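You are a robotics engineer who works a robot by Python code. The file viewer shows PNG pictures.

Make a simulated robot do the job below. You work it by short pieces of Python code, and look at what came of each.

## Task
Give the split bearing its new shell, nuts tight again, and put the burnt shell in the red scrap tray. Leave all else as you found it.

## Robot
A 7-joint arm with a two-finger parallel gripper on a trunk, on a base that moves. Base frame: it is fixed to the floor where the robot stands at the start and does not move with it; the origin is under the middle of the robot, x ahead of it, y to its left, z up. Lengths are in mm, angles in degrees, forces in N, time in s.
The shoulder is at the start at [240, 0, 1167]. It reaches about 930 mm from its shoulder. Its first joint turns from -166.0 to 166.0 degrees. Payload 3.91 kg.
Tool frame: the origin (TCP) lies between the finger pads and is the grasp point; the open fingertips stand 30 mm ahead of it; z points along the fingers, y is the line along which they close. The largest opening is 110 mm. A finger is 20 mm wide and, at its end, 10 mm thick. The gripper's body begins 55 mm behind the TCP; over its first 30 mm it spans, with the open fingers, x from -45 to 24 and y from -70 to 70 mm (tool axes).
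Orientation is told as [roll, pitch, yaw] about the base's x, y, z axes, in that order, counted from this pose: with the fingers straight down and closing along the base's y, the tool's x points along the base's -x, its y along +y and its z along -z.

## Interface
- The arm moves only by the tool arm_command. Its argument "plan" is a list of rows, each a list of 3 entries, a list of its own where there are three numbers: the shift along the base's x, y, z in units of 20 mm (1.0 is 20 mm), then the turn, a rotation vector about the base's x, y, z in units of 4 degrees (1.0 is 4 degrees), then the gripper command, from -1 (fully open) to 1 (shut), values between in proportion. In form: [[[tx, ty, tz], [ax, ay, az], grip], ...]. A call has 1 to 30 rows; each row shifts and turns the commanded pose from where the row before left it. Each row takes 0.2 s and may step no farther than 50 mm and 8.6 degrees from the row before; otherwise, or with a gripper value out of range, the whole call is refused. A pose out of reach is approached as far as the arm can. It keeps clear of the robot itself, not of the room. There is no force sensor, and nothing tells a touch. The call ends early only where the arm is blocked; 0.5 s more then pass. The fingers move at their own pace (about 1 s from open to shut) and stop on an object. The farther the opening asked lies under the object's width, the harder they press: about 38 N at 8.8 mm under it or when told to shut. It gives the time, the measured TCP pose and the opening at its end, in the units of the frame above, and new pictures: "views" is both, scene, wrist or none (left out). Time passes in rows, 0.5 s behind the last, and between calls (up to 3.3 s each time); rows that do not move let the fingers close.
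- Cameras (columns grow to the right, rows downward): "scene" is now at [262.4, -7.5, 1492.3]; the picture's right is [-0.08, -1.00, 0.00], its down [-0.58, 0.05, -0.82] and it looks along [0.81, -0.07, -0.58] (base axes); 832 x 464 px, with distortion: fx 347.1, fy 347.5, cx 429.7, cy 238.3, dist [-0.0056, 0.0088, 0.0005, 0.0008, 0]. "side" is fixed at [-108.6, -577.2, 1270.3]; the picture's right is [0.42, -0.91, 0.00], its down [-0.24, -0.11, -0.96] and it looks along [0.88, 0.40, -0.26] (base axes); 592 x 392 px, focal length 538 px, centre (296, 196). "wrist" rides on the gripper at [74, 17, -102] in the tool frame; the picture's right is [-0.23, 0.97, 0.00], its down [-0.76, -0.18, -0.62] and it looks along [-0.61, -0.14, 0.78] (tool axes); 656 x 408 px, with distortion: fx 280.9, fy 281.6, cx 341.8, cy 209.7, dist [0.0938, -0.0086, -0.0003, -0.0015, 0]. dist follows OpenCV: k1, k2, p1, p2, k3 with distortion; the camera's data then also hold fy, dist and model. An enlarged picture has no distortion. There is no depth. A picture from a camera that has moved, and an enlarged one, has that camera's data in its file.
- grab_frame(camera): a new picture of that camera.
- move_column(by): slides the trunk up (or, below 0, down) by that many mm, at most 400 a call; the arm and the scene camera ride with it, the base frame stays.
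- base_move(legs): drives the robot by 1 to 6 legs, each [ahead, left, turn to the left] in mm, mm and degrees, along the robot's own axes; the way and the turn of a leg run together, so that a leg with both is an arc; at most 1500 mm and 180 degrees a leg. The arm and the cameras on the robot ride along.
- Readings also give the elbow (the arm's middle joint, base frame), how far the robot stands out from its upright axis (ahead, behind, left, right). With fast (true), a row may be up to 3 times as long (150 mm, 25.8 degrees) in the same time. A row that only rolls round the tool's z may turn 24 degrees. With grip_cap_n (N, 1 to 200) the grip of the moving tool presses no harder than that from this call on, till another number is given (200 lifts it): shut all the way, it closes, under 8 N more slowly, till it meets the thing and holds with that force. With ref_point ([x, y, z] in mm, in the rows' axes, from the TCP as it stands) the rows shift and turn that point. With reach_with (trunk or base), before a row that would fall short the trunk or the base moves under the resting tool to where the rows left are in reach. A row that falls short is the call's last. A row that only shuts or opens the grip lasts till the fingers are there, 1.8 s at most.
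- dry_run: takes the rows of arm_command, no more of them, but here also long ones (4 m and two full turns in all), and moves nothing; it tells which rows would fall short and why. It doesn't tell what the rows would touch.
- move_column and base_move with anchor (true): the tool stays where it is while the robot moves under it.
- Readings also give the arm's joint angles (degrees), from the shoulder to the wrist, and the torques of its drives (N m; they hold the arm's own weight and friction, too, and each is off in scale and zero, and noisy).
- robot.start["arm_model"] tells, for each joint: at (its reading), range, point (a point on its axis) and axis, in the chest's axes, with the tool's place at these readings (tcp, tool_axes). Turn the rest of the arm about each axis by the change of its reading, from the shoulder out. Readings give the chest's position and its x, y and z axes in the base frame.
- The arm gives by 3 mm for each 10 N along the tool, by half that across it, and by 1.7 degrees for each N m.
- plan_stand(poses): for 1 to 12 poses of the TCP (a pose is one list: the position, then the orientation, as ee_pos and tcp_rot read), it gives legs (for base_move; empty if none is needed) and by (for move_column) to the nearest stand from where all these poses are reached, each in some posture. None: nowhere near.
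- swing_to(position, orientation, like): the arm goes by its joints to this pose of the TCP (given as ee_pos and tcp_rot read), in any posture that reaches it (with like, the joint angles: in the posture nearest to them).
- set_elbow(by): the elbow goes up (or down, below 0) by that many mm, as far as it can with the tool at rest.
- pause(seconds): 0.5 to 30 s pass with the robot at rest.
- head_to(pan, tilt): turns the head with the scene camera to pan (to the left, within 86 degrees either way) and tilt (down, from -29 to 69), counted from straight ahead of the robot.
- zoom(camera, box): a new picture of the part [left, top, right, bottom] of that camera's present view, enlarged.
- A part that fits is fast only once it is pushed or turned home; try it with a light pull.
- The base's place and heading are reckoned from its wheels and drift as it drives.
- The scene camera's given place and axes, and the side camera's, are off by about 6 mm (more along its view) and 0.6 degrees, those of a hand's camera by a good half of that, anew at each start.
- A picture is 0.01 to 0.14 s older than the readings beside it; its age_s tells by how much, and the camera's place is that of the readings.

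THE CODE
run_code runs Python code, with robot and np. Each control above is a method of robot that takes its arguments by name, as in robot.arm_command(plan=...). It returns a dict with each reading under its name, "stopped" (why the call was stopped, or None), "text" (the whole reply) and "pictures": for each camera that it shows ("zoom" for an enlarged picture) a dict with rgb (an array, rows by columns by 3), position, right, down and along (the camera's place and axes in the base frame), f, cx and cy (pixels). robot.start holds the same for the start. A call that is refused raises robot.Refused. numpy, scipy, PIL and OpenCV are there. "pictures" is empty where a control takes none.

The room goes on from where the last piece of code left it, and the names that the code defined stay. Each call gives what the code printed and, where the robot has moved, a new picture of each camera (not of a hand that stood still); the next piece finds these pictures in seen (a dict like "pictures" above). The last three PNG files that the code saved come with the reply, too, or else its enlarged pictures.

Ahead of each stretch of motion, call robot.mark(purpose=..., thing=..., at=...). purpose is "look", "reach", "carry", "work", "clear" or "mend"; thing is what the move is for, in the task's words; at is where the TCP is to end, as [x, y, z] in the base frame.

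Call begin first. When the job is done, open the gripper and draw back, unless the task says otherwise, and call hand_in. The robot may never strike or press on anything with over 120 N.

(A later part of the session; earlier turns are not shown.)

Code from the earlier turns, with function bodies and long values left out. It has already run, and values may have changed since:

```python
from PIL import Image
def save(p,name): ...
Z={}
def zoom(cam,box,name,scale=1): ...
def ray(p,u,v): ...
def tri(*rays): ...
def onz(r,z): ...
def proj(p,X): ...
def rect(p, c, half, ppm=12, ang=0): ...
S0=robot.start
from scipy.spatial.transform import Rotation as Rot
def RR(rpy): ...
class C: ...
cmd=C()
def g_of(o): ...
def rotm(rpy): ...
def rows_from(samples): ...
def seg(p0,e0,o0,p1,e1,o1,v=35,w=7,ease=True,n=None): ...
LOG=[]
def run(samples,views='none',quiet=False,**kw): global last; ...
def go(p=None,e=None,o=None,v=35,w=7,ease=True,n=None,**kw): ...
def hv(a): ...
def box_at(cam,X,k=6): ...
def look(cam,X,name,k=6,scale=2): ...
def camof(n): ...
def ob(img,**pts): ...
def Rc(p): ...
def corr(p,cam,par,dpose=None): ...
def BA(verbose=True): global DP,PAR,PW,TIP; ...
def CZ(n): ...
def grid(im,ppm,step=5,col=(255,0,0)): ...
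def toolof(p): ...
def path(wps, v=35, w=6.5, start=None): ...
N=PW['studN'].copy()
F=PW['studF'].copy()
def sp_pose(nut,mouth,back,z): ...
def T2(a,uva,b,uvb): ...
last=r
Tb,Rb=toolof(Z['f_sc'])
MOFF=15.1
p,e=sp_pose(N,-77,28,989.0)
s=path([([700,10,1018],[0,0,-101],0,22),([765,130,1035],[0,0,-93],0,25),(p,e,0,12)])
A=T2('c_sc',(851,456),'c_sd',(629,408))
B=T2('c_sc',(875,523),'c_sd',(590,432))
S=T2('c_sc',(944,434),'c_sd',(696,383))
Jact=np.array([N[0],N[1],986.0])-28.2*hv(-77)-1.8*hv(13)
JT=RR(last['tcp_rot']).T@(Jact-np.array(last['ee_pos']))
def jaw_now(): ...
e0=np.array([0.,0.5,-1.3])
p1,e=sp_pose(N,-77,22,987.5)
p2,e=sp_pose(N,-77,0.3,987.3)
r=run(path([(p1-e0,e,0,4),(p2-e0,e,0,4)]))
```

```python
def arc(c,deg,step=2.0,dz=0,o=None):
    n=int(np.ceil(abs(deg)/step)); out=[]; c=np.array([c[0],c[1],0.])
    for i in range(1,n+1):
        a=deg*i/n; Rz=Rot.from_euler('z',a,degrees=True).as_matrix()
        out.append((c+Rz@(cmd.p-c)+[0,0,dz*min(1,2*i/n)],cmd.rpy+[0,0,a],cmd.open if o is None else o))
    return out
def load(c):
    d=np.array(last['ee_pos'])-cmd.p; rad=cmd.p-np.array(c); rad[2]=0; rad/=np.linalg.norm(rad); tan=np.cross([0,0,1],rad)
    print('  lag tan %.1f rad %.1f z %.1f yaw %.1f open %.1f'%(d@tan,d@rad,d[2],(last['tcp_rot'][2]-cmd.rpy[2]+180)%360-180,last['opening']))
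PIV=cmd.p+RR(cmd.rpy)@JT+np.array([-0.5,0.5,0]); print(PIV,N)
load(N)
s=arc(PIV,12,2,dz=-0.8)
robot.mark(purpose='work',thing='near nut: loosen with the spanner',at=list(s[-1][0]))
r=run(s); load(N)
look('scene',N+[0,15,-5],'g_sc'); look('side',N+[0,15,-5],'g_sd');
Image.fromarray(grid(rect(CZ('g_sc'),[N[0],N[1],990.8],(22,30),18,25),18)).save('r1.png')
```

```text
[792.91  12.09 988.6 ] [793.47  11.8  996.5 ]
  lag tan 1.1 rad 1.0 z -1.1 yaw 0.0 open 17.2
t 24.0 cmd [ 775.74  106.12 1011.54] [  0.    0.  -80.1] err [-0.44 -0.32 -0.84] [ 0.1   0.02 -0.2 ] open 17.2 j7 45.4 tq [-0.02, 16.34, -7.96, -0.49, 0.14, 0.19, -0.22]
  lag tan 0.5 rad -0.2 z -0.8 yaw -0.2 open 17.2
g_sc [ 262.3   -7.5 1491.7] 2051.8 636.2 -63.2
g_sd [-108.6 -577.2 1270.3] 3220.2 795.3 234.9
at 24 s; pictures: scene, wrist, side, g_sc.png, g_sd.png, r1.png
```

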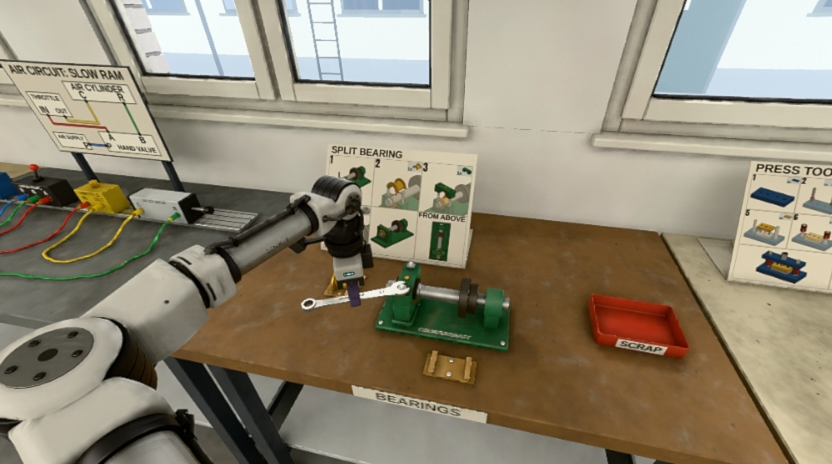

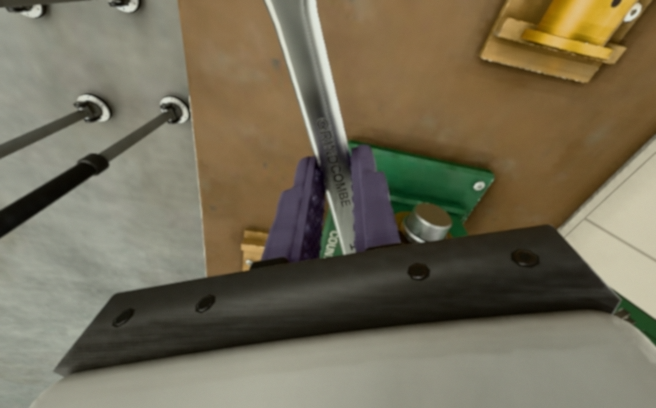

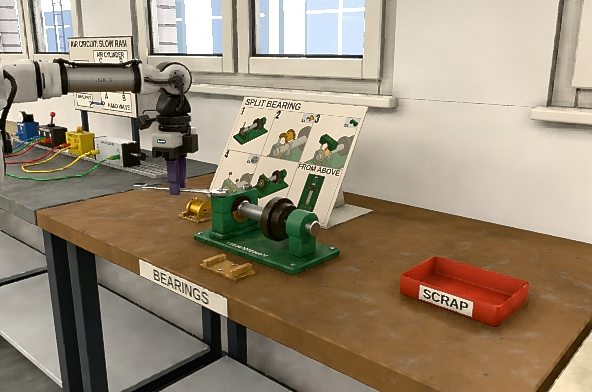

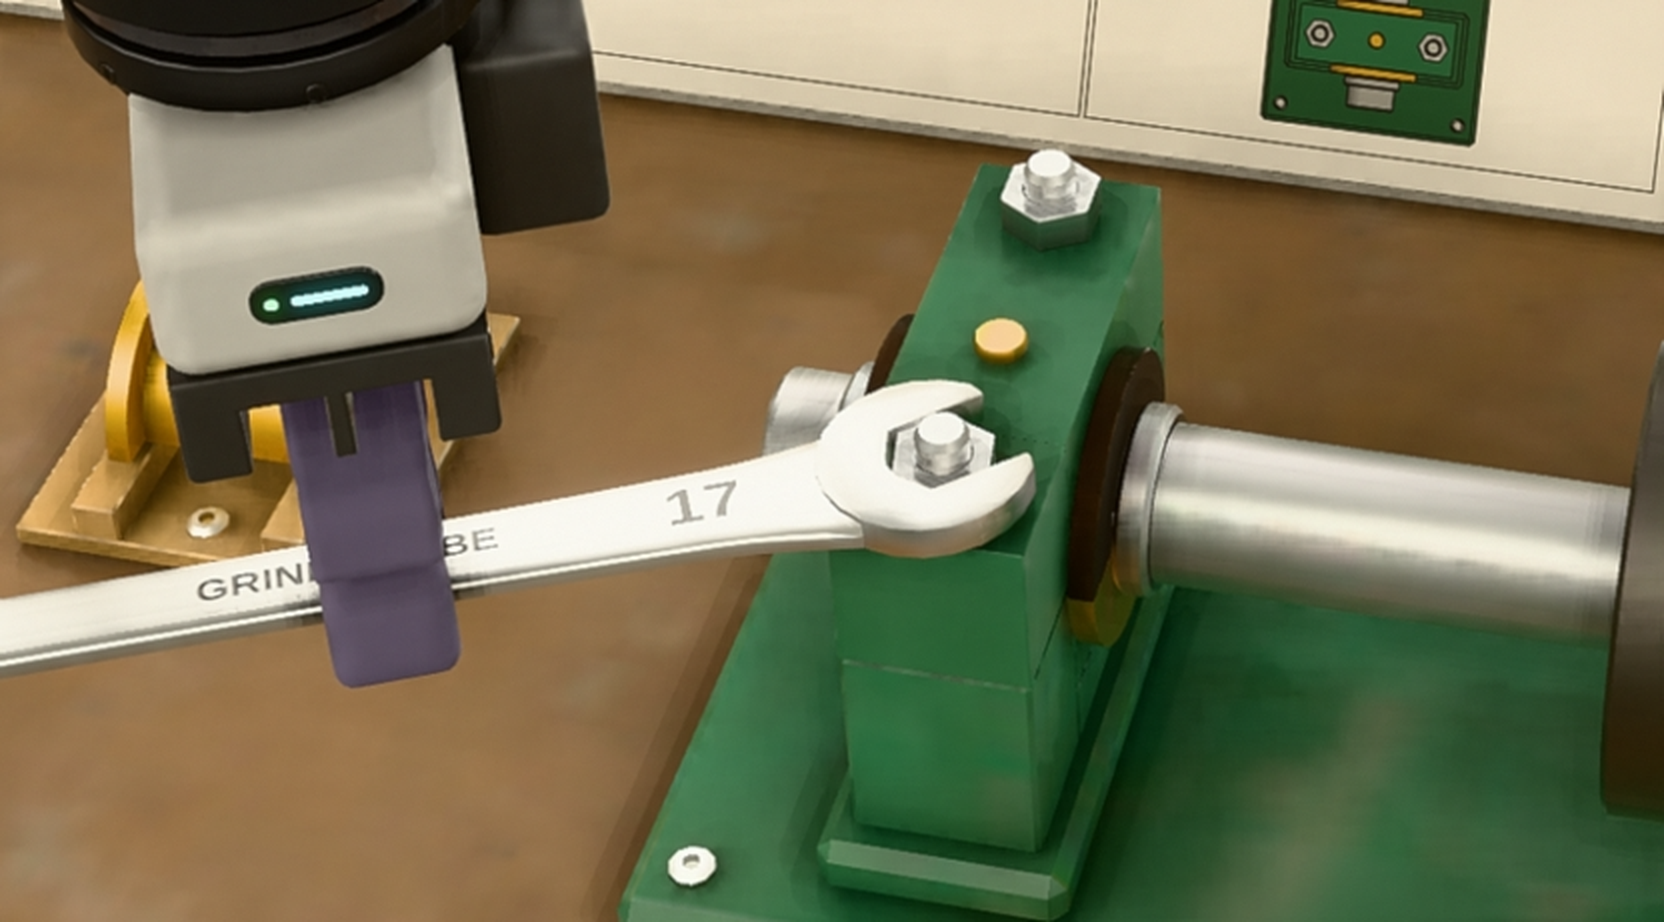

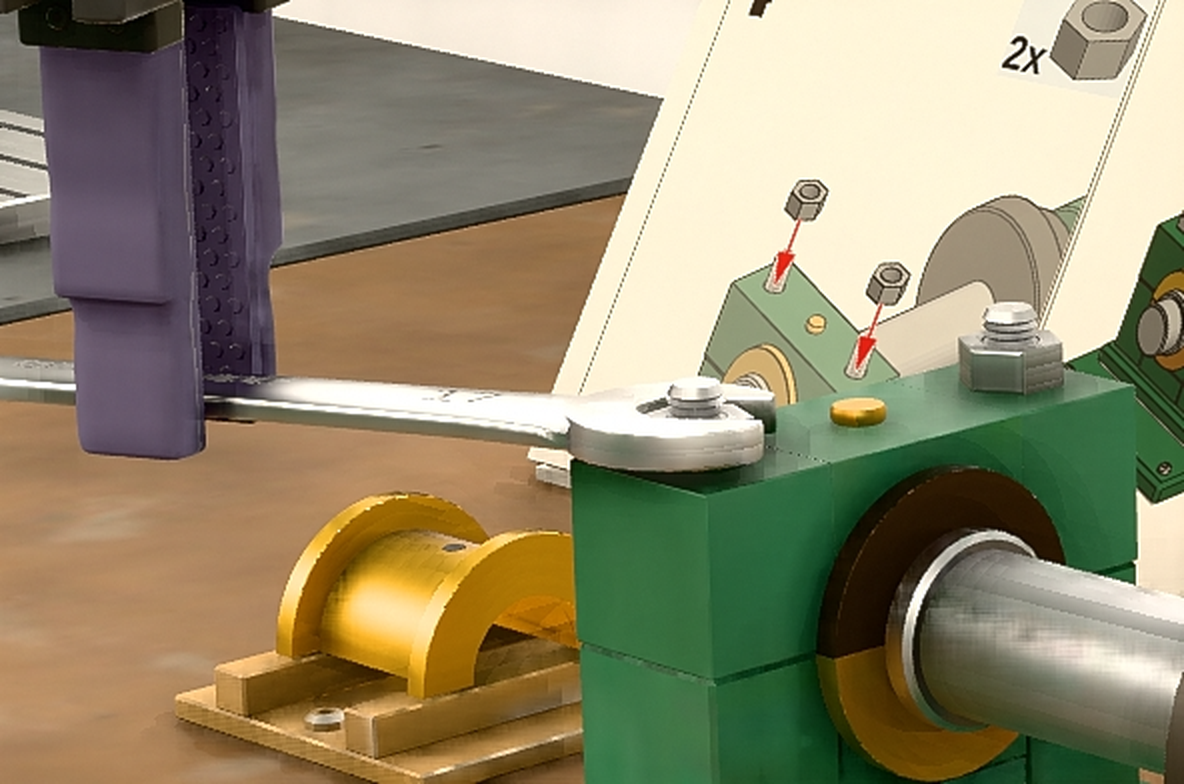

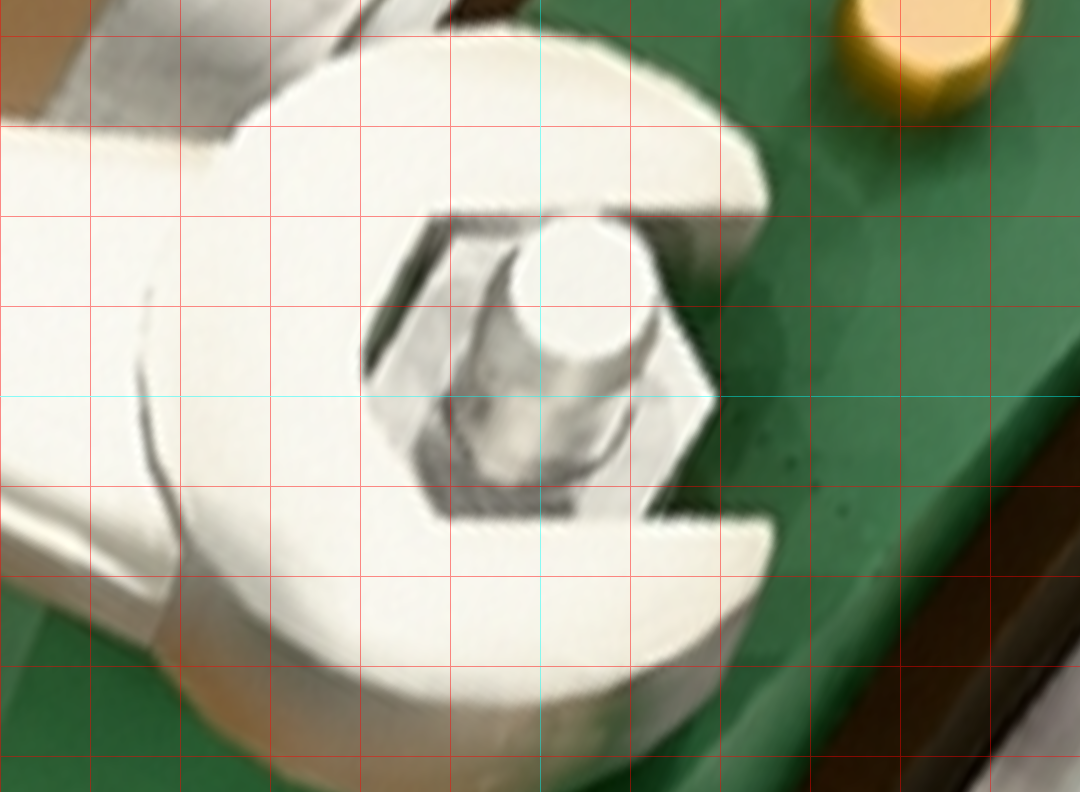

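```python
s=arc(PIV,30,4,dz=-0.4)
robot.mark(purpose='work',thing='near nut: loosen with the spanner',at=list(s[-1][0]))
r=run(s); load(N)
look('scene',N+[0,15,-5],'g_sc')
m=cmd.rpy[2]+MOFF; print('mouth',m)
p,e=sp_pose(F,-77,27,987.0); p=p-e0
robot.mark(purpose='carry',thing='spanner to the far nut',at=list(p))
pa=cmd.p-27*hv(m)
pb,eb=sp_pose((N+F)/2+[0,20,0],-58,35,992)
s=path([(pa,cmd.rpy,0,7),(pb,eb,0,20),(p,e,0,14)])
# clearance of the jaw head from both nuts on the way
for q,ee,o in s:
    J=q+RR(ee)@JT; print(J,np.linalg.norm((J-N)[:2]).round(1),np.linalg.norm((J-F)[:2]).round(1),ee[2].round(1))
```

```text
t 26.0 cmd [ 731.03   84.94 1011.14] [  0.    0.  -50.1] err [-0.73  0.06 -0.84] [ 0.08  0.06 -0.3 ] open 17.2 j7 9.1 tq [-0.61, 15.55, -8.37, -2.31, 0.64, 0.47, -0.39]
  lag tan 0.5 rad 0.5 z -0.8 yaw -0.3 open 17.2
g_sc [ 262.1   -7.7 1493.8] 2076.7 638.9 -69.7
mouth -34.99999999999999
[783.68  13.38 987.4 ] 9.9 84.3 -50.1
[776.63  15.97 987.4 ] 17.4 91.8 -50.1
[772.79  19.86 987.4 ] 22.2 96.6 -50.1
[771.56  24.88 987.4 ] 25.5 99.4 -50.1
[772.86  30.93 987.61] 28.1 100.5 -50.9
[781.46  38.55 988.88] 29.3 96.2 -56.0
[794.07  46.27 990.61] 34.5 90.1 -63.7
[806.42  50.99 991.85] 41.3 84.0 -70.9
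[815.94  49.63 991.98] 44.0 76.6 -75.6
[824.57  47.21 991.85] 47.1 69.5 -79.6
[832.66  43.92 991.54] 50.7 62.3 -83.2
[840.17  39.25 991.01] 54.2 54.5 -86.3
[847.09  32.97 990.27] 57.6 45.9 -88.8
[853.33  25.22 989.34] 61.3 36.5 -90.7
[858.82  16.46 988.3 ] 65.5 26.5 -92.1
at 26 s; pictures: scene, wrist, side, g_sc.png
```

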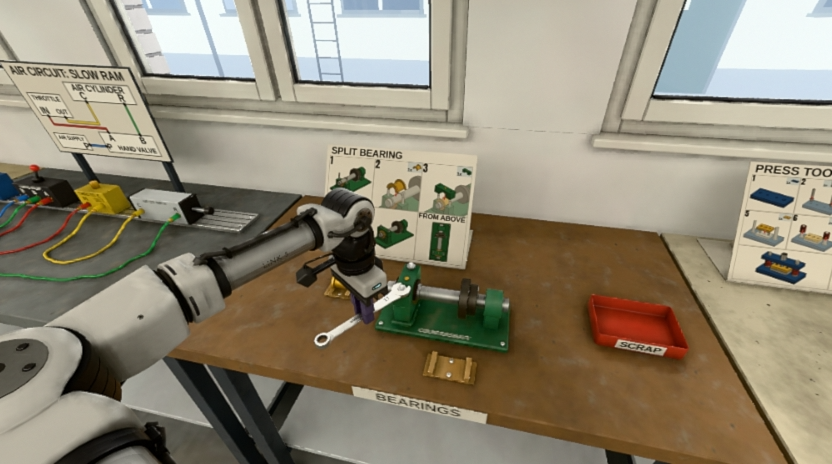

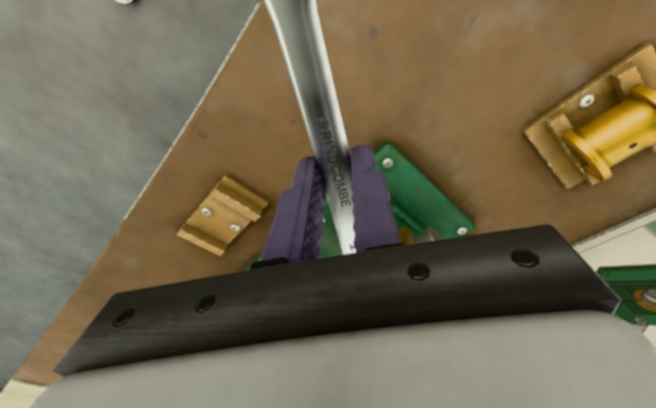

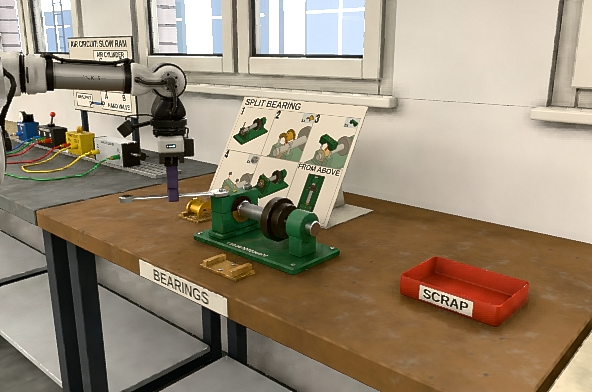

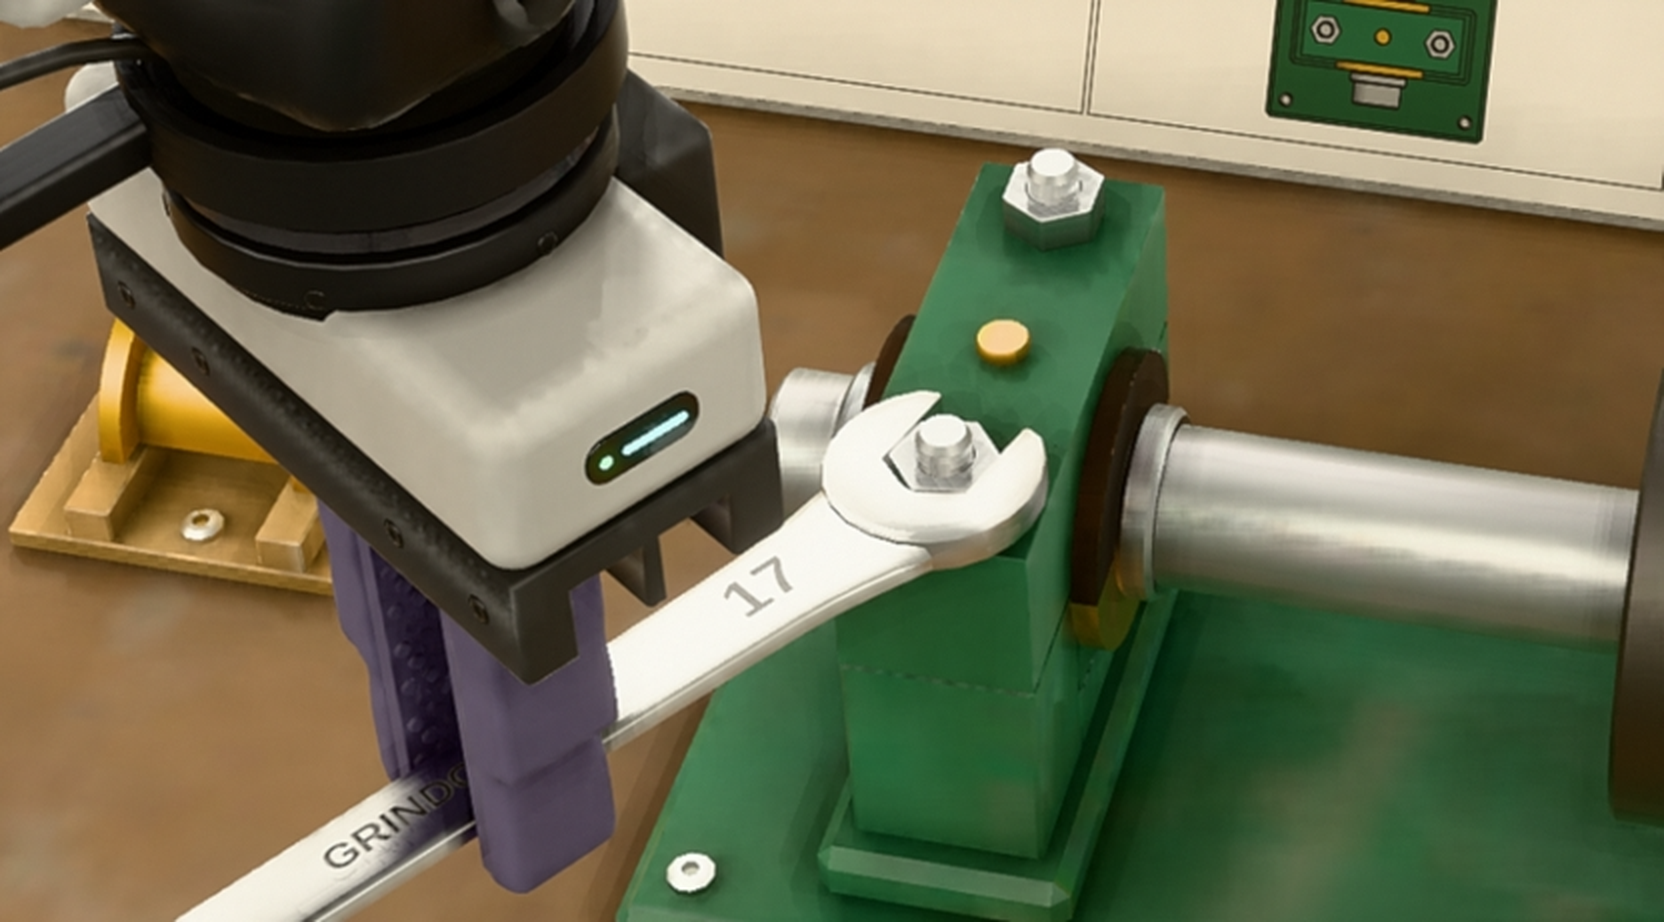

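```python
AM=S0['arm_model']
def fk(q,chest):
    Rr=np.eye(3); t=np.zeros(3); pts=[];axs=[];fr=[]
    for i in range(7):
        a=np.array(AM['axis'][i]); a=a/np.linalg.norm(a); p=np.array(AM['point'][i],float)
        pts.append(Rr@p+t+chest); axs.append(Rr@a)
        Ri=Rot.from_rotvec(a*(q[i]-AM['at'][i]),degrees=True).as_matrix()
        t=t+Rr@(p-Ri@p); Rr=Rr@Ri; fr.append((Rr.copy(),t+chest))
    return np.array(pts),np.array(axs),Rr@np.array(AM['tcp'])+t+chest,fr
def jac(r,X):
    pts,axs,tcp,_=fk(r['joint angles'],np.array(r['chest position']))
    return np.vstack([np.cross(axs,(np.array(X)-pts)/1000).T,axs.T])
def greg(r):
    pts,axs,tcp,fr=fk(r['joint angles'],np.array(r['chest position'])); Y=np.zeros((7,28)); g=np.array([0,0,1.])
    for l in range(7):
        Rr,_=fr[l]
        for j in range(l+1):
            Y[j,4*l]=axs[j]@np.cross((pts[l]-pts[j])/1000,g)
            for k in range(3): Y[j,4*l+1+k]=axs[j]@np.cross(Rr[:,k]*0.1,g)
    return np.hstack([Y,np.eye(7)*0.05])
FREE=[S0]+[l[3] for l in LOG if l[3]['time']<21]
SIG=np.array([.35,.45,.35,.35,.07,.07,.04])
def fitg():
    global GP
    Y=np.vstack([greg(r)/SIG[:,None] for r in FREE]); y=np.concatenate([np.array(r['joint torques'])/SIG for r in FREE])
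    GP=np.linalg.solve(Y.T@Y+np.eye(35)/15**2,Y.T@y)
fitg()
def wrench(r,X):
    d=np.array(r['joint torques'])-greg(r)@GP; J=jac(r,X).T/SIG[:,None]
    w=np.linalg.solve(J.T@J+np.diag([1/30**2]*3+[1/3**2]*3),J.T@(d/SIG)); return w
for l in LOG: print(l[3]['time'],np.array(l[3]['joint torques'])-greg(l[3])@GP,wrench(l[3],[N[0],N[1],987] if l[3]['time']>20 else l[0]))
```

```text
4.7 [-0.35 -0.05 -0.08  0.27  0.03  0.07 -0.  ] [-1.42  1.01  0.03 -0.26 -0.35  0.  ]
6.0 [-0.29 -0.49  0.55 -0.35  0.07  0.05  0.04] [ 0.85  0.59 -1.83 -0.15  0.09 -0.03]
7.0 [ 0.19  0.04  0.11 -0.1  -0.01 -0.03 -0.  ] [ 0.58 -0.51 -0.23  0.13  0.13  0.  ]
9.6 [-0.3  -0.08  0.01  0.42  0.    0.02 -0.03] [-2.61 -0.21 -0.3   0.03 -0.56  0.03]
12.2 [-0.26 -0.12  0.09 -0.15  0.04  0.06  0.05] [ 0.26  0.68 -0.43 -0.19 -0.   -0.06]
13.0 [ 0.02 -0.02  0.1   0.33 -0.03 -0.04  0.01] [-1.07  0.17 -0.03 -0.01 -0.18 -0.01]
13.9 [ 0.17  0.57 -0.45  0.09 -0.13 -0.08  0.01] [-0.01 -0.31  1.78  0.09  0.15 -0.01]
17.2 [ 0.48 -0.17 -0.19 -0.38 -0.03 -0.09 -0.04] [ 1.87 -1.51  0.3   0.37  0.44  0.03]
20.4 [ 0.12  0.49 -0.23  0.29  0.01  0.   -0.05] [-1.14 -0.59  0.68  0.23 -0.27  0.19]
22.3 [ 0.92 -0.03 -0.78 -0.11 -0.15  0.39 -0.11] [ 2.22 -1.41  0.72  0.05  0.26 -0.11]
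24.0 [ 0.53 -0.32 -0.2  -0.58  0.11  0.06 -0.16] [ 3.36 -0.6  -0.    0.18  0.65 -0.15]
26.0 [-0.06  0.43 -0.72 -2.14  0.7   0.39 -0.32] [ 6.86  0.67  0.85  0.19  0.84 -0.23]
at 26 s; pictures: none, as the robot has not moved
```

```python
s=seg(cmd.p,cmd.rpy,0,cmd.p-26*hv(m),cmd.rpy,0,n=4,ease=False)
pb,eb=sp_pose((N+F)/2+[0,15,0],-58,35,992)
p,e=sp_pose(F,-77,27,986.8); p=p-e0
s+=path([(pb,eb,0,20),(p,e,0,16)],start=s[-1])
for q,ee,o in s:
    J=q+RR(ee)@JT; print(J,np.linalg.norm((J-N)[:2]).round(1),np.linalg.norm((J-F)[:2]).round(1),ee[2].round(1))
r=run(s); FREE.append(r); fitg()
look('scene',F+[0,15,-5],'h_sc'); look('side',F+[0,15,-5],'h_sd');
Image.fromarray(grid(rect(CZ('h_sc'),[F[0],F[1],990.8]-15*hv(-77),(22,40),18,13),18)).save('r1.png')
print(jaw_now()-F)
```

```text
[788.29  15.78 987.4 ] 6.5 80.6 -50.1
[782.96  19.51 987.4 ] 13.0 86.9 -50.1
[777.64  23.24 987.4 ] 19.5 93.1 -50.1
[772.31  26.97 987.4 ] 26.0 99.5 -50.1
[779.67  32.84 988.75] 25.2 95.1 -54.8
[787.94  39.06 990.11] 27.8 90.9 -60.1
[796.82  44.22 991.25] 32.6 86.6 -65.6
[806.2   46.43 991.92] 36.9 81.0 -70.9
[815.98  44.57 991.97] 39.8 72.8 -75.7
[825.65  41.67 991.72] 43.9 64.4 -80.1
[834.99  37.58 991.19] 48.9 55.7 -84.1
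[843.81  31.86 990.35] 54.2 46.3 -87.5
[851.86  24.59 989.28] 59.8 36.4 -90.1
[858.82  16.46 988.1 ] 65.5 26.5 -92.1
t 29.3 cmd [ 861.08  112.5  1011.84] [  0.    0.  -92.1] err [-0.08 -0.6  -0.84] [-0.09  0.3   0.1 ] open 17.2 j7 67.9 tq [-0.8, 20.48, -7.42, 0.49, 0.02, 0.18, -0.09]
h_sc [ 262.3   -7.4 1494.5] 2076.7 579.0 62.0
h_sd [-108.6 -577.2 1270.3] 3247.6 639.8 271.4
[-6.12 25.17 -8.98]
at 29 s; pictures: scene, wrist, side, h_sc.png, h_sd.png, r1.png
```

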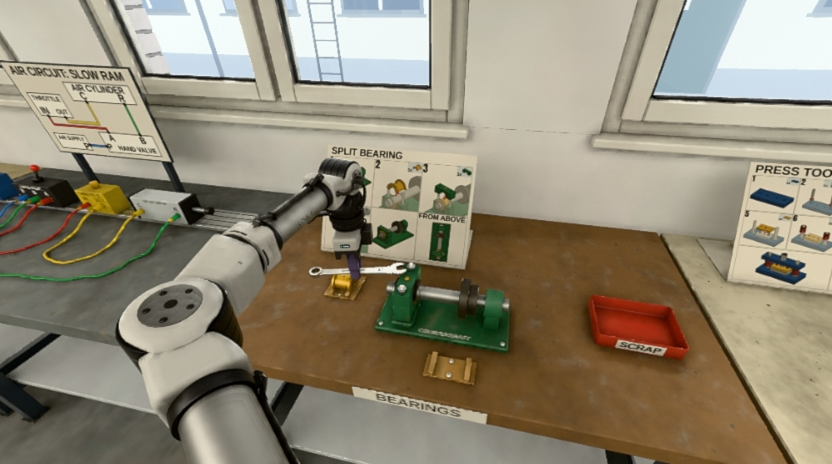

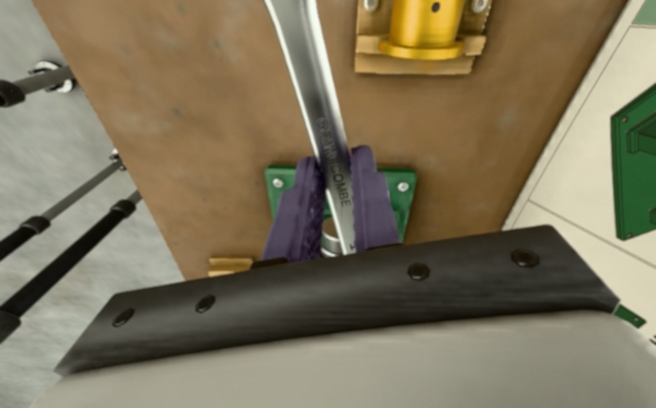

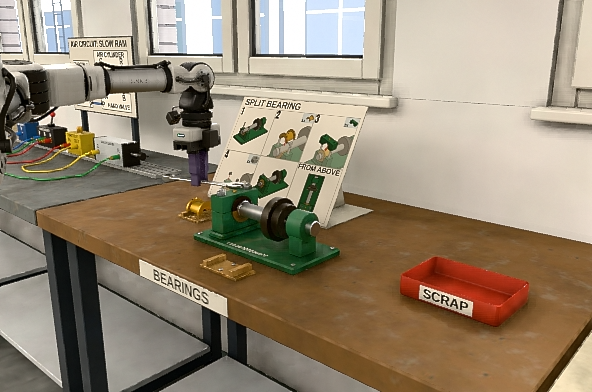

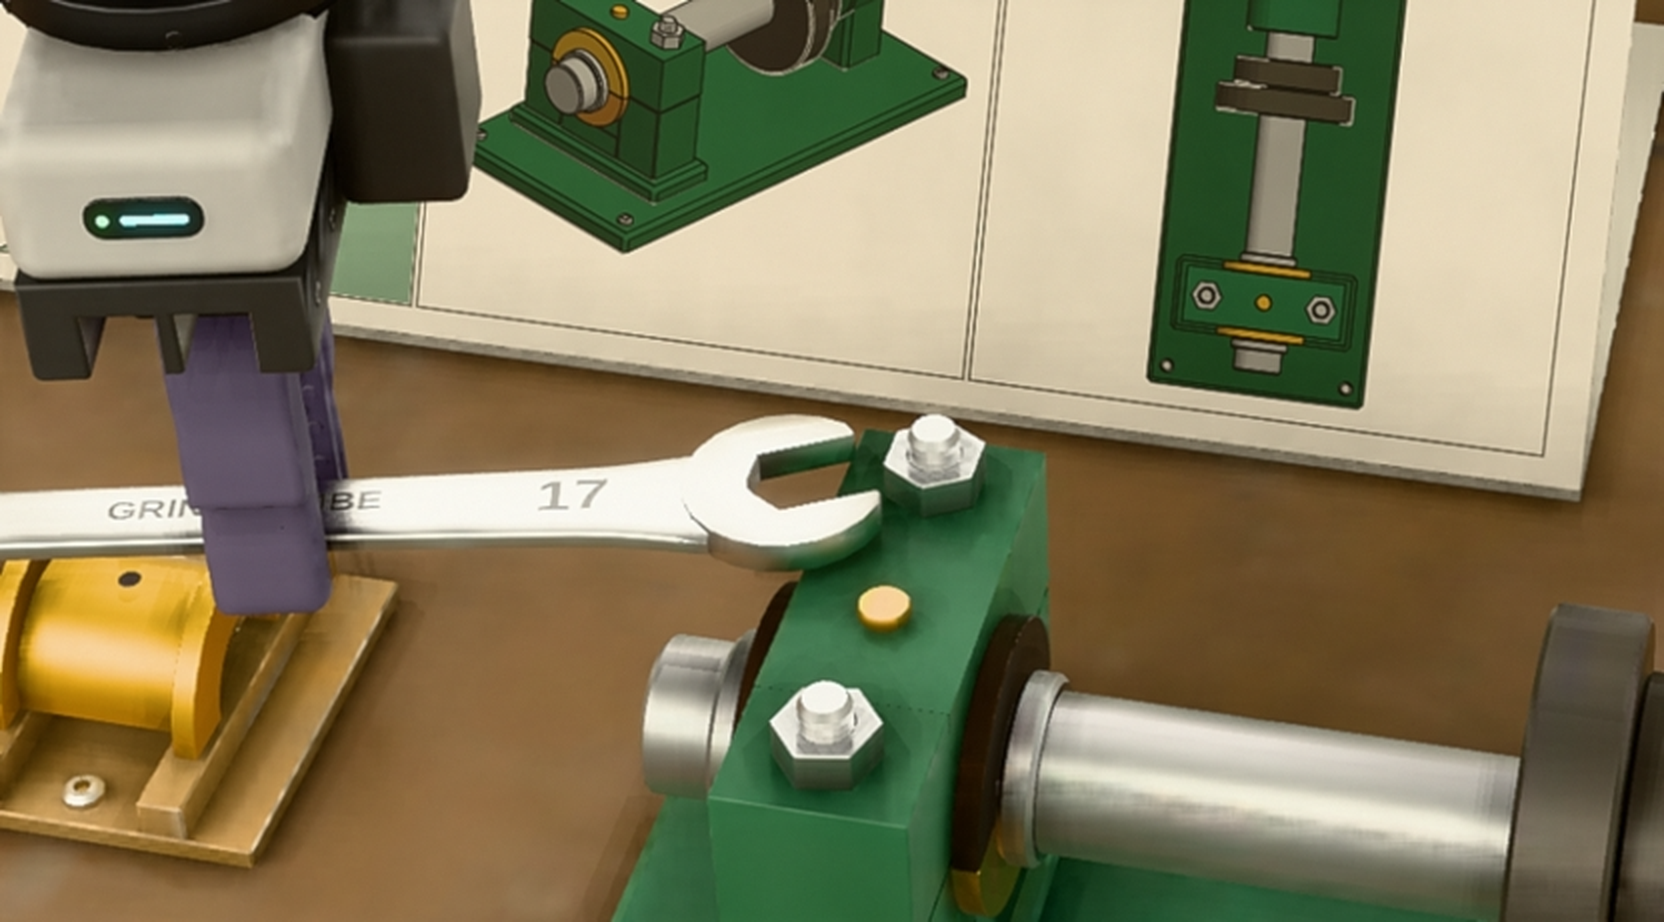

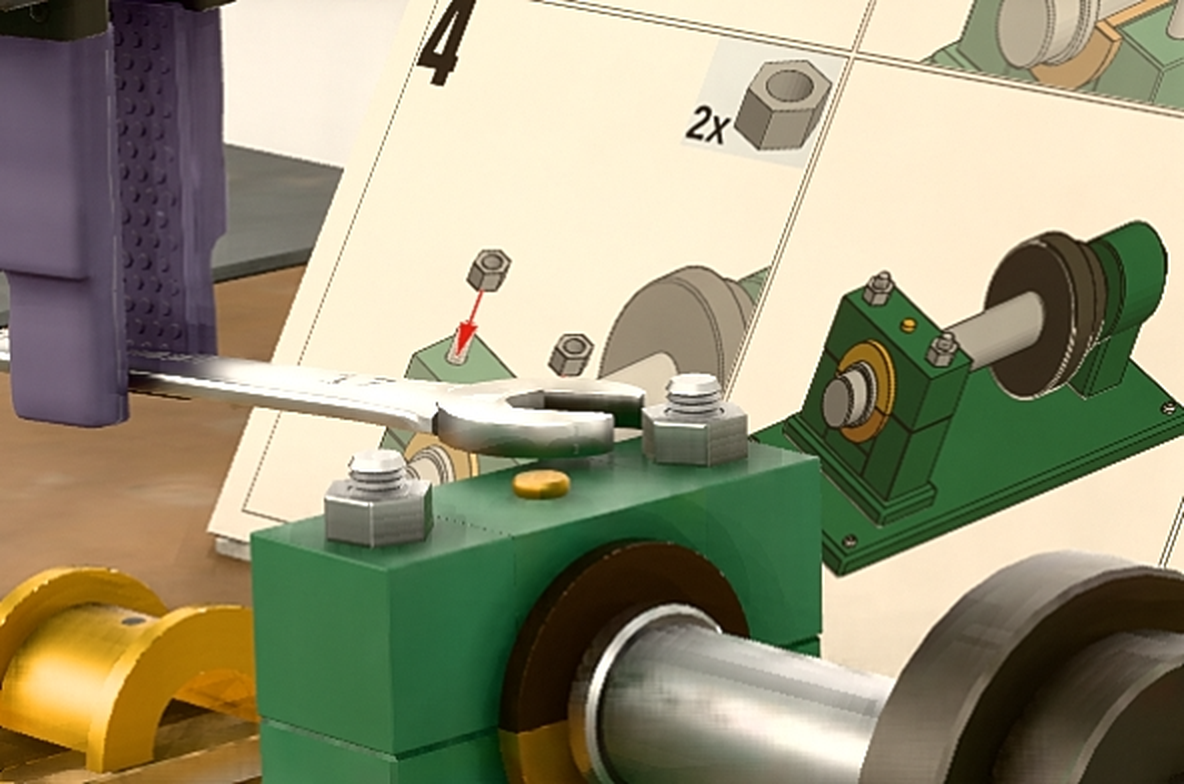

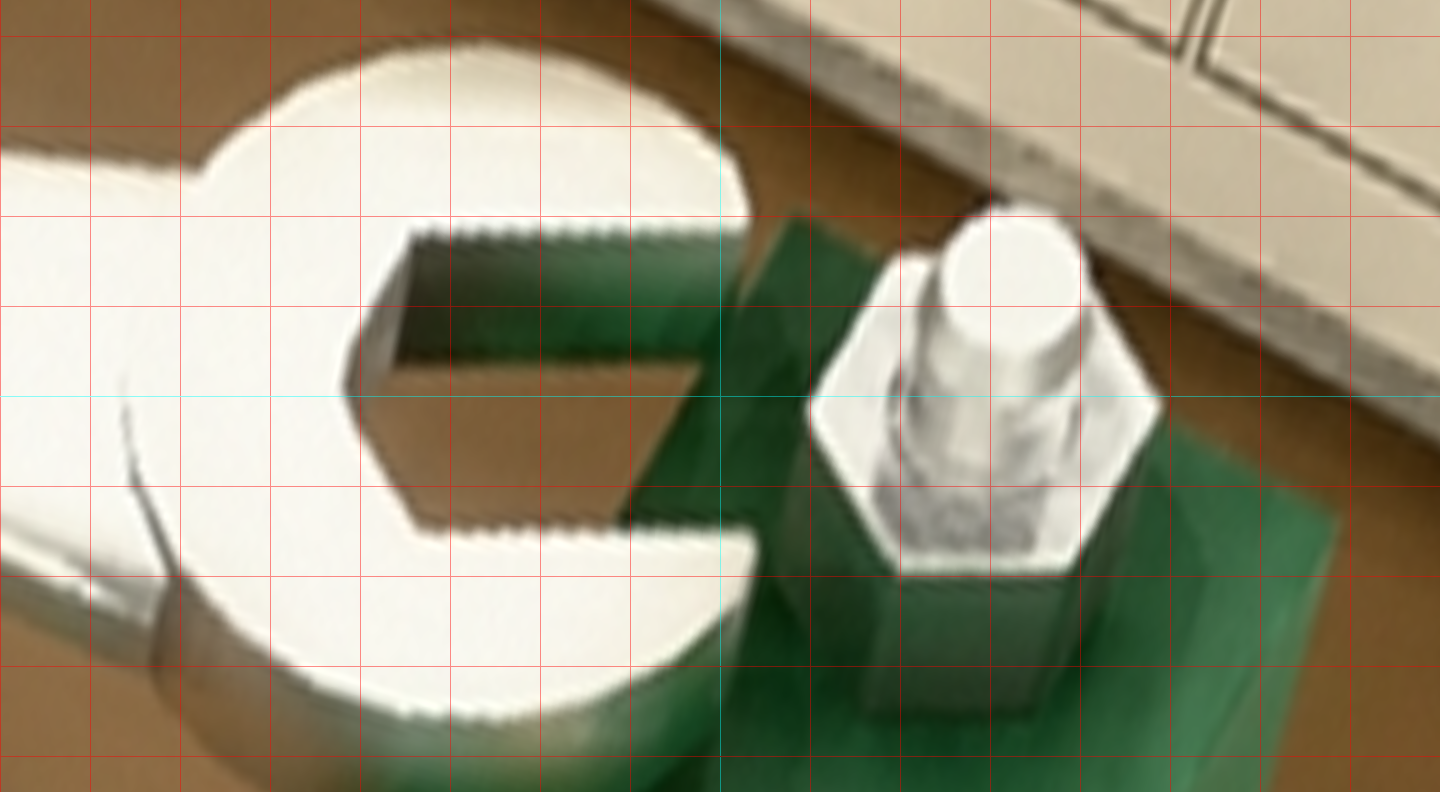

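```python
A=T2('h_sc',(855,435),'h_sd',(645,392)); B=T2('h_sc',(879,490),'h_sd',(613,416)); S=T2('h_sc',(934,430),'h_sd',(692,380))
M=(A+B)[:3]/2-S[:3]; print(M,M@hv(13),M@hv(-77))
lat=M@hv(13); assert abs(lat)<1.5
p2=cmd.p+26.6*hv(-77)+(0.7-lat)*hv(13)+[0,0,-0.8]
robot.mark(purpose='work',thing='far nut: set the spanner on and loosen',at=list(p2))
r=run(path([(p2,cmd.rpy,0,4.5)])); load(F); print(wrench(r,[F[0],F[1],987]),jaw_now()-F)
assert np.linalg.norm((jaw_now()-F)[:2])<2.0
PIVF=cmd.p+RR(cmd.rpy)@JT+np.array([-0.3,0.3,0])
for i in range(4):
    r=run(arc(PIVF,2.5,2.5),quiet=True); load(F); print(cmd.rpy[2],r['joint torques'],wrench(r,[F[0],F[1],987]))
look('scene',F+[0,15,-5],'h_sc'); 
Image.fromarray(grid(rect(CZ('h_sc'),[F[0],F[1],990.8],(22,30),18,23),18)).save('r1.png')
```

```text
[-1.16 12.64 -5.71] 1.7185212457898493 -12.578534242221526
Traceback (most recent call last):
  File "code23", line 4, in <module>
    lat=M@hv(13); assert abs(lat)<1.5
                         ^^^^^^^^^^^^
AssertionError
at 29 s; pictures: none, as the robot has not moved
```

```python
p1=cmd.p+4*hv(-77)-1.5*hv(13)
p2=cmd.p+26.8*hv(-77)-1.3*hv(13)+[0,0,-0.2]
robot.mark(purpose='work',thing='far nut: set the spanner on and loosen',at=list(p2))
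r=run(path([(p1,cmd.rpy,0,4.5),(p2,cmd.rpy,0,4.5)])); load(F); print(wrench(r,[F[0],F[1],987]),jaw_now()-F)
assert abs((jaw_now()-F)@hv(-77))<1.5
PIVF=cmd.p+RR(cmd.rpy)@JT+np.array([-0.3,0.3,0])
for i in range(4):
    r=run(arc(PIVF,2.5,2.5),quiet=True); load(F); print(cmd.rpy[2],r['joint torques'],wrench(r,[F[0],F[1],987]))
look('scene',F+[0,15,-5],'h_sc'); 
Image.fromarray(grid(rect(CZ('h_sc'),[F[0],F[1],990.8],(22,30),18,23),18)).save('r1.png')
```

```text
t 31.2 cmd [ 865.85   86.09 1011.64] [  0.    0.  -92.1] err [-0.35  1.01 -1.74] [-0.1 -0.1 -0.2] open 17.0 j7 65.9 tq [-0.58, 19.61, -7.61, 0.48, 0.02, 0.48, -0.22]
  lag tan 0.4 rad 1.0 z -1.7 yaw -0.2 open 17.0
[-1.21 -0.42 -0.36 -0.12 -0.53  0.27] [ -1.95   0.37 -10.07]
  lag tan -0.4 rad 1.9 z -1.2 yaw -0.6 open 17.0
-89.60000000000001 [-1.11, 19.97, -7.65, 0.0, 0.02, 0.0, -0.31] [-0.41  0.41  1.03  0.04  0.07  0.28]
  lag tan -1.0 rad 1.7 z -1.2 yaw -0.4 open 17.3
-87.10000000000001 [-0.06, 20.37, -7.69, -0.52, -0.27, 0.14, -0.31] [ 4.25 -0.6   1.8   0.05  1.15 -0.16]
  lag tan 0.3 rad 1.9 z -1.4 yaw -0.2 open 17.3
-84.60000000000001 [0.11, 19.28, -7.74, -0.07, -0.39, -0.03, -0.15] [ 2.98 -0.81  1.05 -0.01  1.06 -0.19]
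  lag tan 1.6 rad 1.1 z -0.4 yaw -0.1 open 17.3
-82.10000000000001 [-1.32, 19.07, -7.68, -0.09, -0.12, -0.16, -0.13] [-0.72  1.02  0.78 -0.16  0.19  0.11]
h_sc [ 262.6   -7.6 1493.9] 2051.8 580.0 66.9
at 33 s; pictures: scene, wrist, side, h_sc.png, r1.png
```

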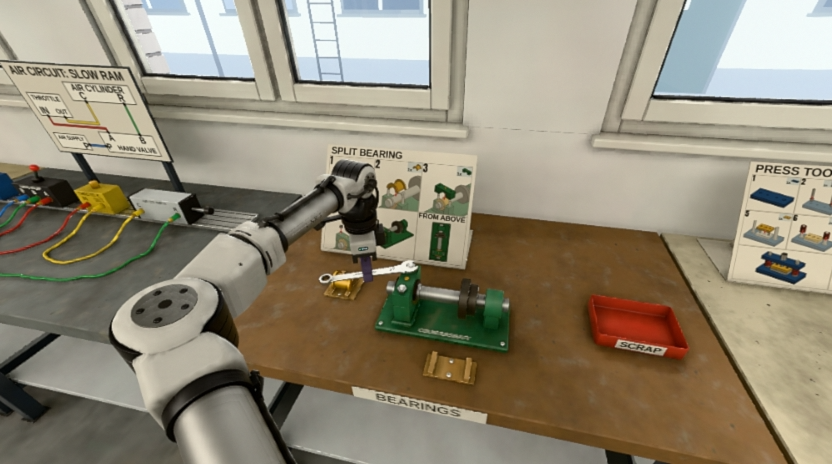

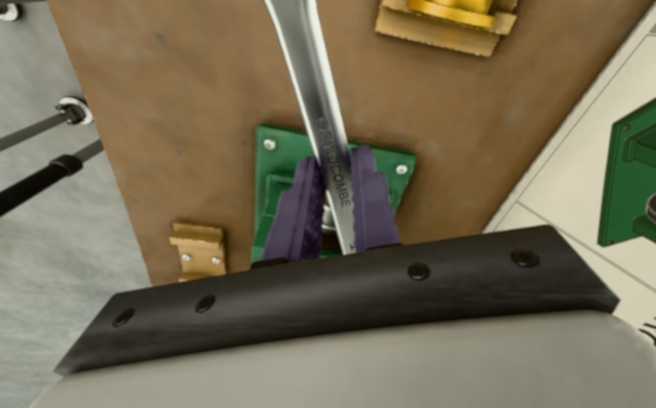

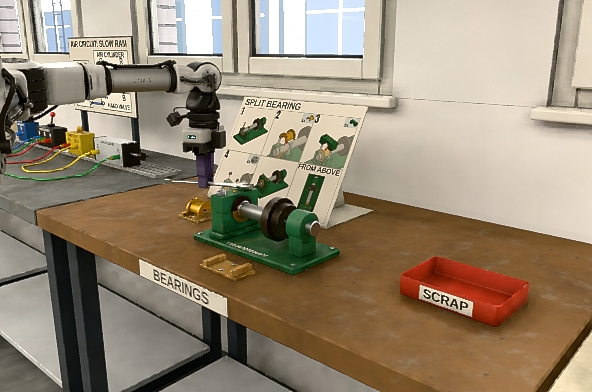

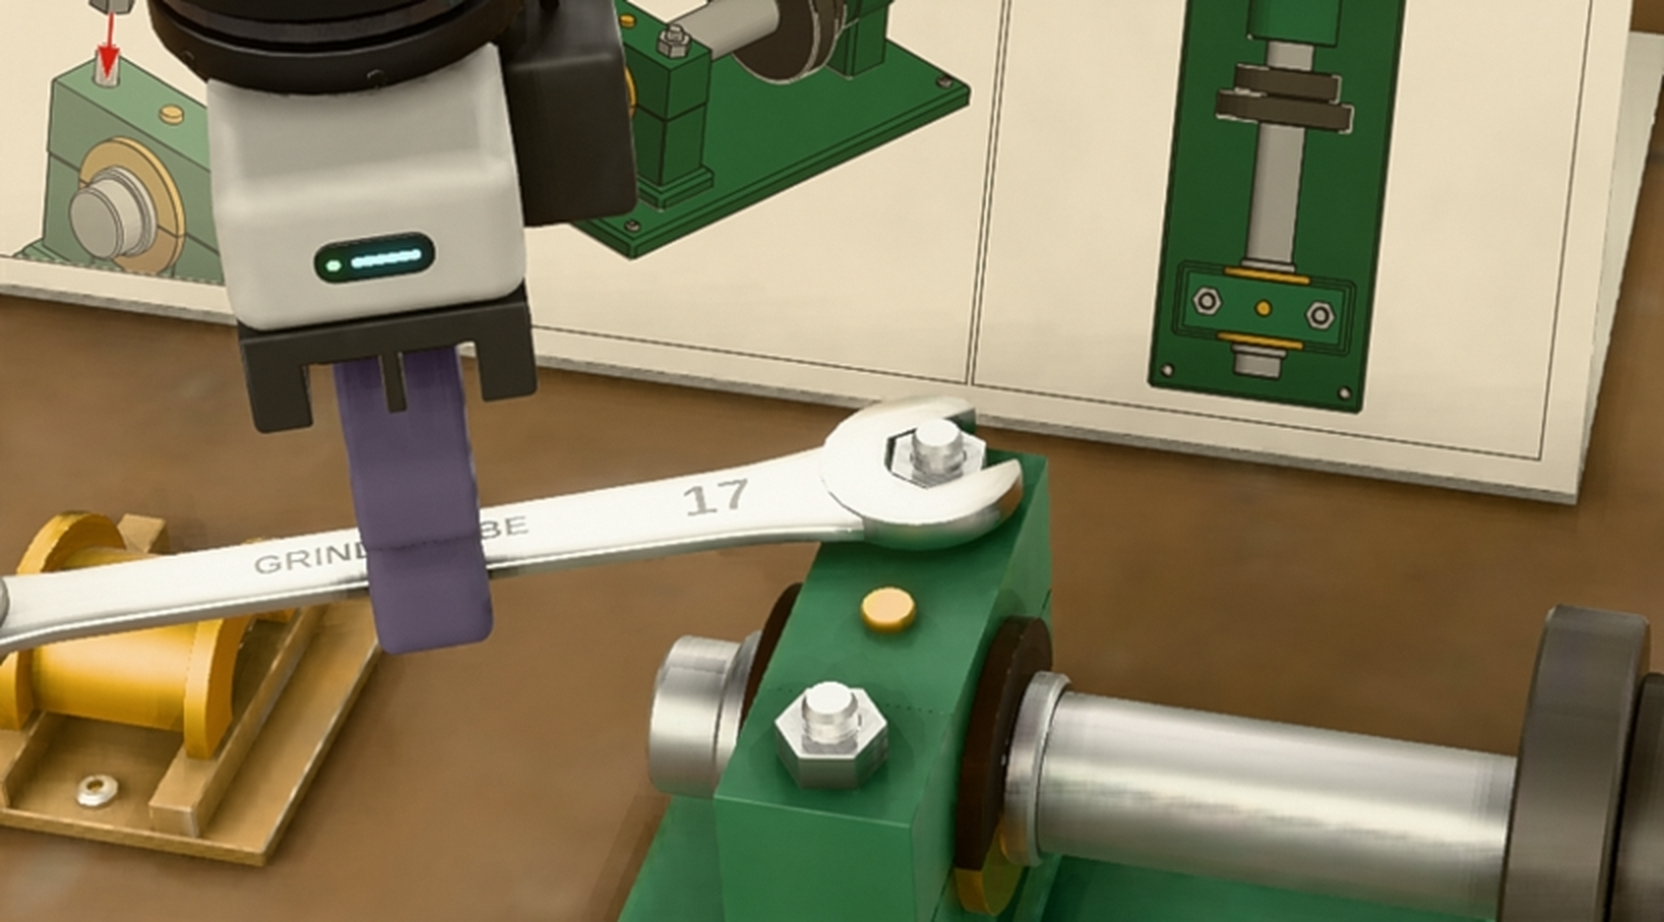

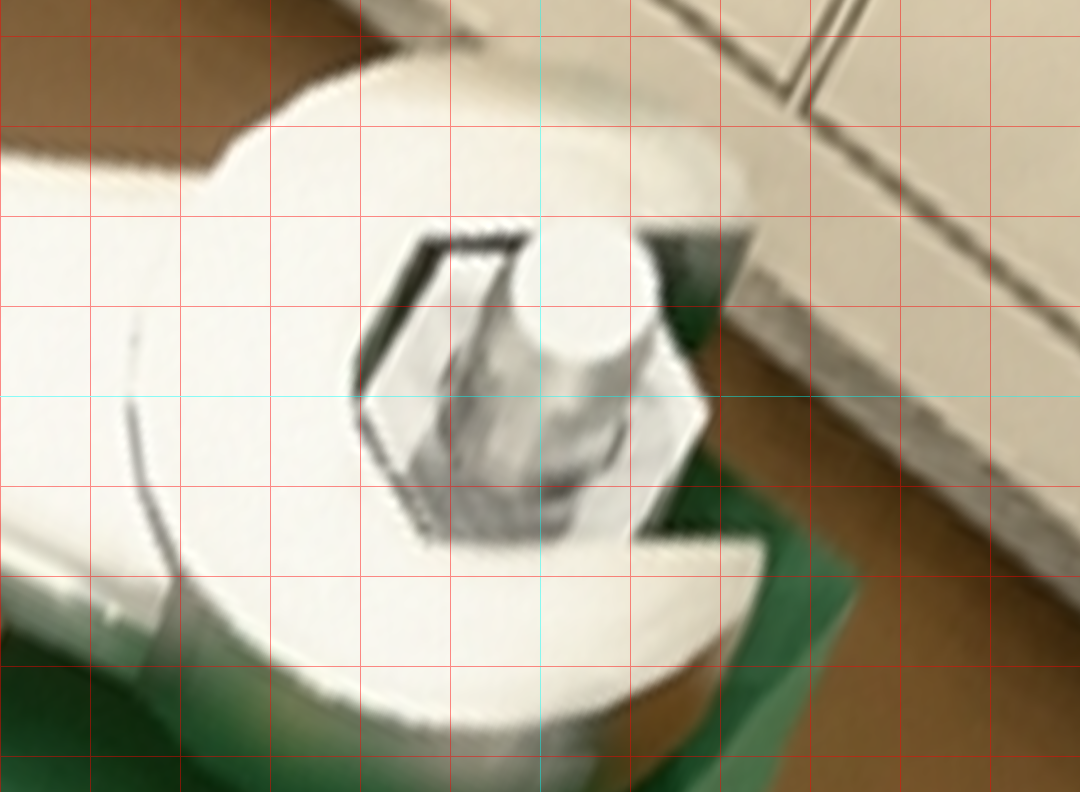

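```python
s=arc(PIVF,25,4.2)
robot.mark(purpose='work',thing='far nut: loosen with the spanner',at=list(s[-1][0]))
r=run(s); load(F); print(wrench(r,[F[0],F[1],987]))
m=cmd.rpy[2]+MOFF
GS=np.array([672.0,-73.6,921.6]); YS=-107.3
robot.mark(purpose='carry',thing='spanner to its rest',at=list(GS))
s=seg(cmd.p,cmd.rpy,0,cmd.p-25*hv(m),cmd.rpy,0,n=4,ease=False)
q=s[-1][0]
s+=path([(q+[-14,6,24],s[-1][1],0,14),([700,10,1030],[0,0,-98],0,26),(GS+[1,4,35],[0,0,YS],0,24),(GS+[0,0,8],[0,0,YS],0,12)],start=s[-1])
for q,ee,o in s:
    J=q+RR(ee)@JT; print(J,np.linalg.norm((J-N)[:2]).round(1),np.linalg.norm((J-F)[:2]).round(1),ee[2].round(1))
```

```text
t 35.0 cmd [ 810.47   70.25 1011.64] [  0.    0.  -57.1] err [-1.47  0.55 -0.54] [-0.16  0.25 -0.1 ] open 17.3 j7 22.1 tq [-1.85, 18.42, -8.53, -0.94, 0.24, 0.0, -0.24]
  lag tan 0.9 rad 1.3 z -0.5 yaw -0.1 open 17.3
[ 0.01  1.93  2.12 -0.02  0.03  0.07]
[859.06  -5.54 987.9 ] 67.8 7.0 -57.1
[854.41  -1.36 987.9 ] 62.3 13.2 -57.1
[849.77   2.82 987.9 ] 57.0 19.4 -57.1
[845.12   7.01 987.9 ] 51.9 25.7 -57.1
[841.59  10.31 997.37] 48.1 30.5 -57.1
[ 837.1    12.33 1006.92] 43.6 35.2 -57.1
[ 831.45   13.   1011.88] 38.0 40.2 -57.1
[ 822.      9.77 1011.82] 28.6 47.0 -58.4
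[ 806.09   -0.11 1011.55] 17.4 59.5 -62.5
[ 784.65  -14.99 1011.06] 28.2 80.4 -68.9
[ 759.45  -32.51 1010.33] 55.9 108.0 -76.7
[ 733.22  -50.39 1009.36] 86.6 137.9 -84.8
[ 709.31  -67.06 1008.14] 115.3 165.9 -92.0
[ 691.21  -81.83 1006.68] 138.7 188.2 -97.2
[ 679.17  -96.64 1002.25] 157.6 205.2 -100.0
[ 667.95 -114.83  989.96] 178.3 223.4 -102.6
[ 658.27 -133.2   973.27] 198.3 240.9 -104.7
[ 650.97 -148.66  955.73] 214.6 255.3 -106.3
[ 646.66 -158.81  940.35] 225.1 264.5 -107.1
[ 645.43 -162.5   929.13] 228.7 267.6 -107.3
[ 644.99 -164.27  920.09] 230.3 269.0 -107.3
[ 644.72 -165.34  912.37] 231.3 269.8 -107.3
[ 644.64 -165.69  905.86] 231.6 270.1 -107.3
at 35 s; pictures: scene, wrist, side
```

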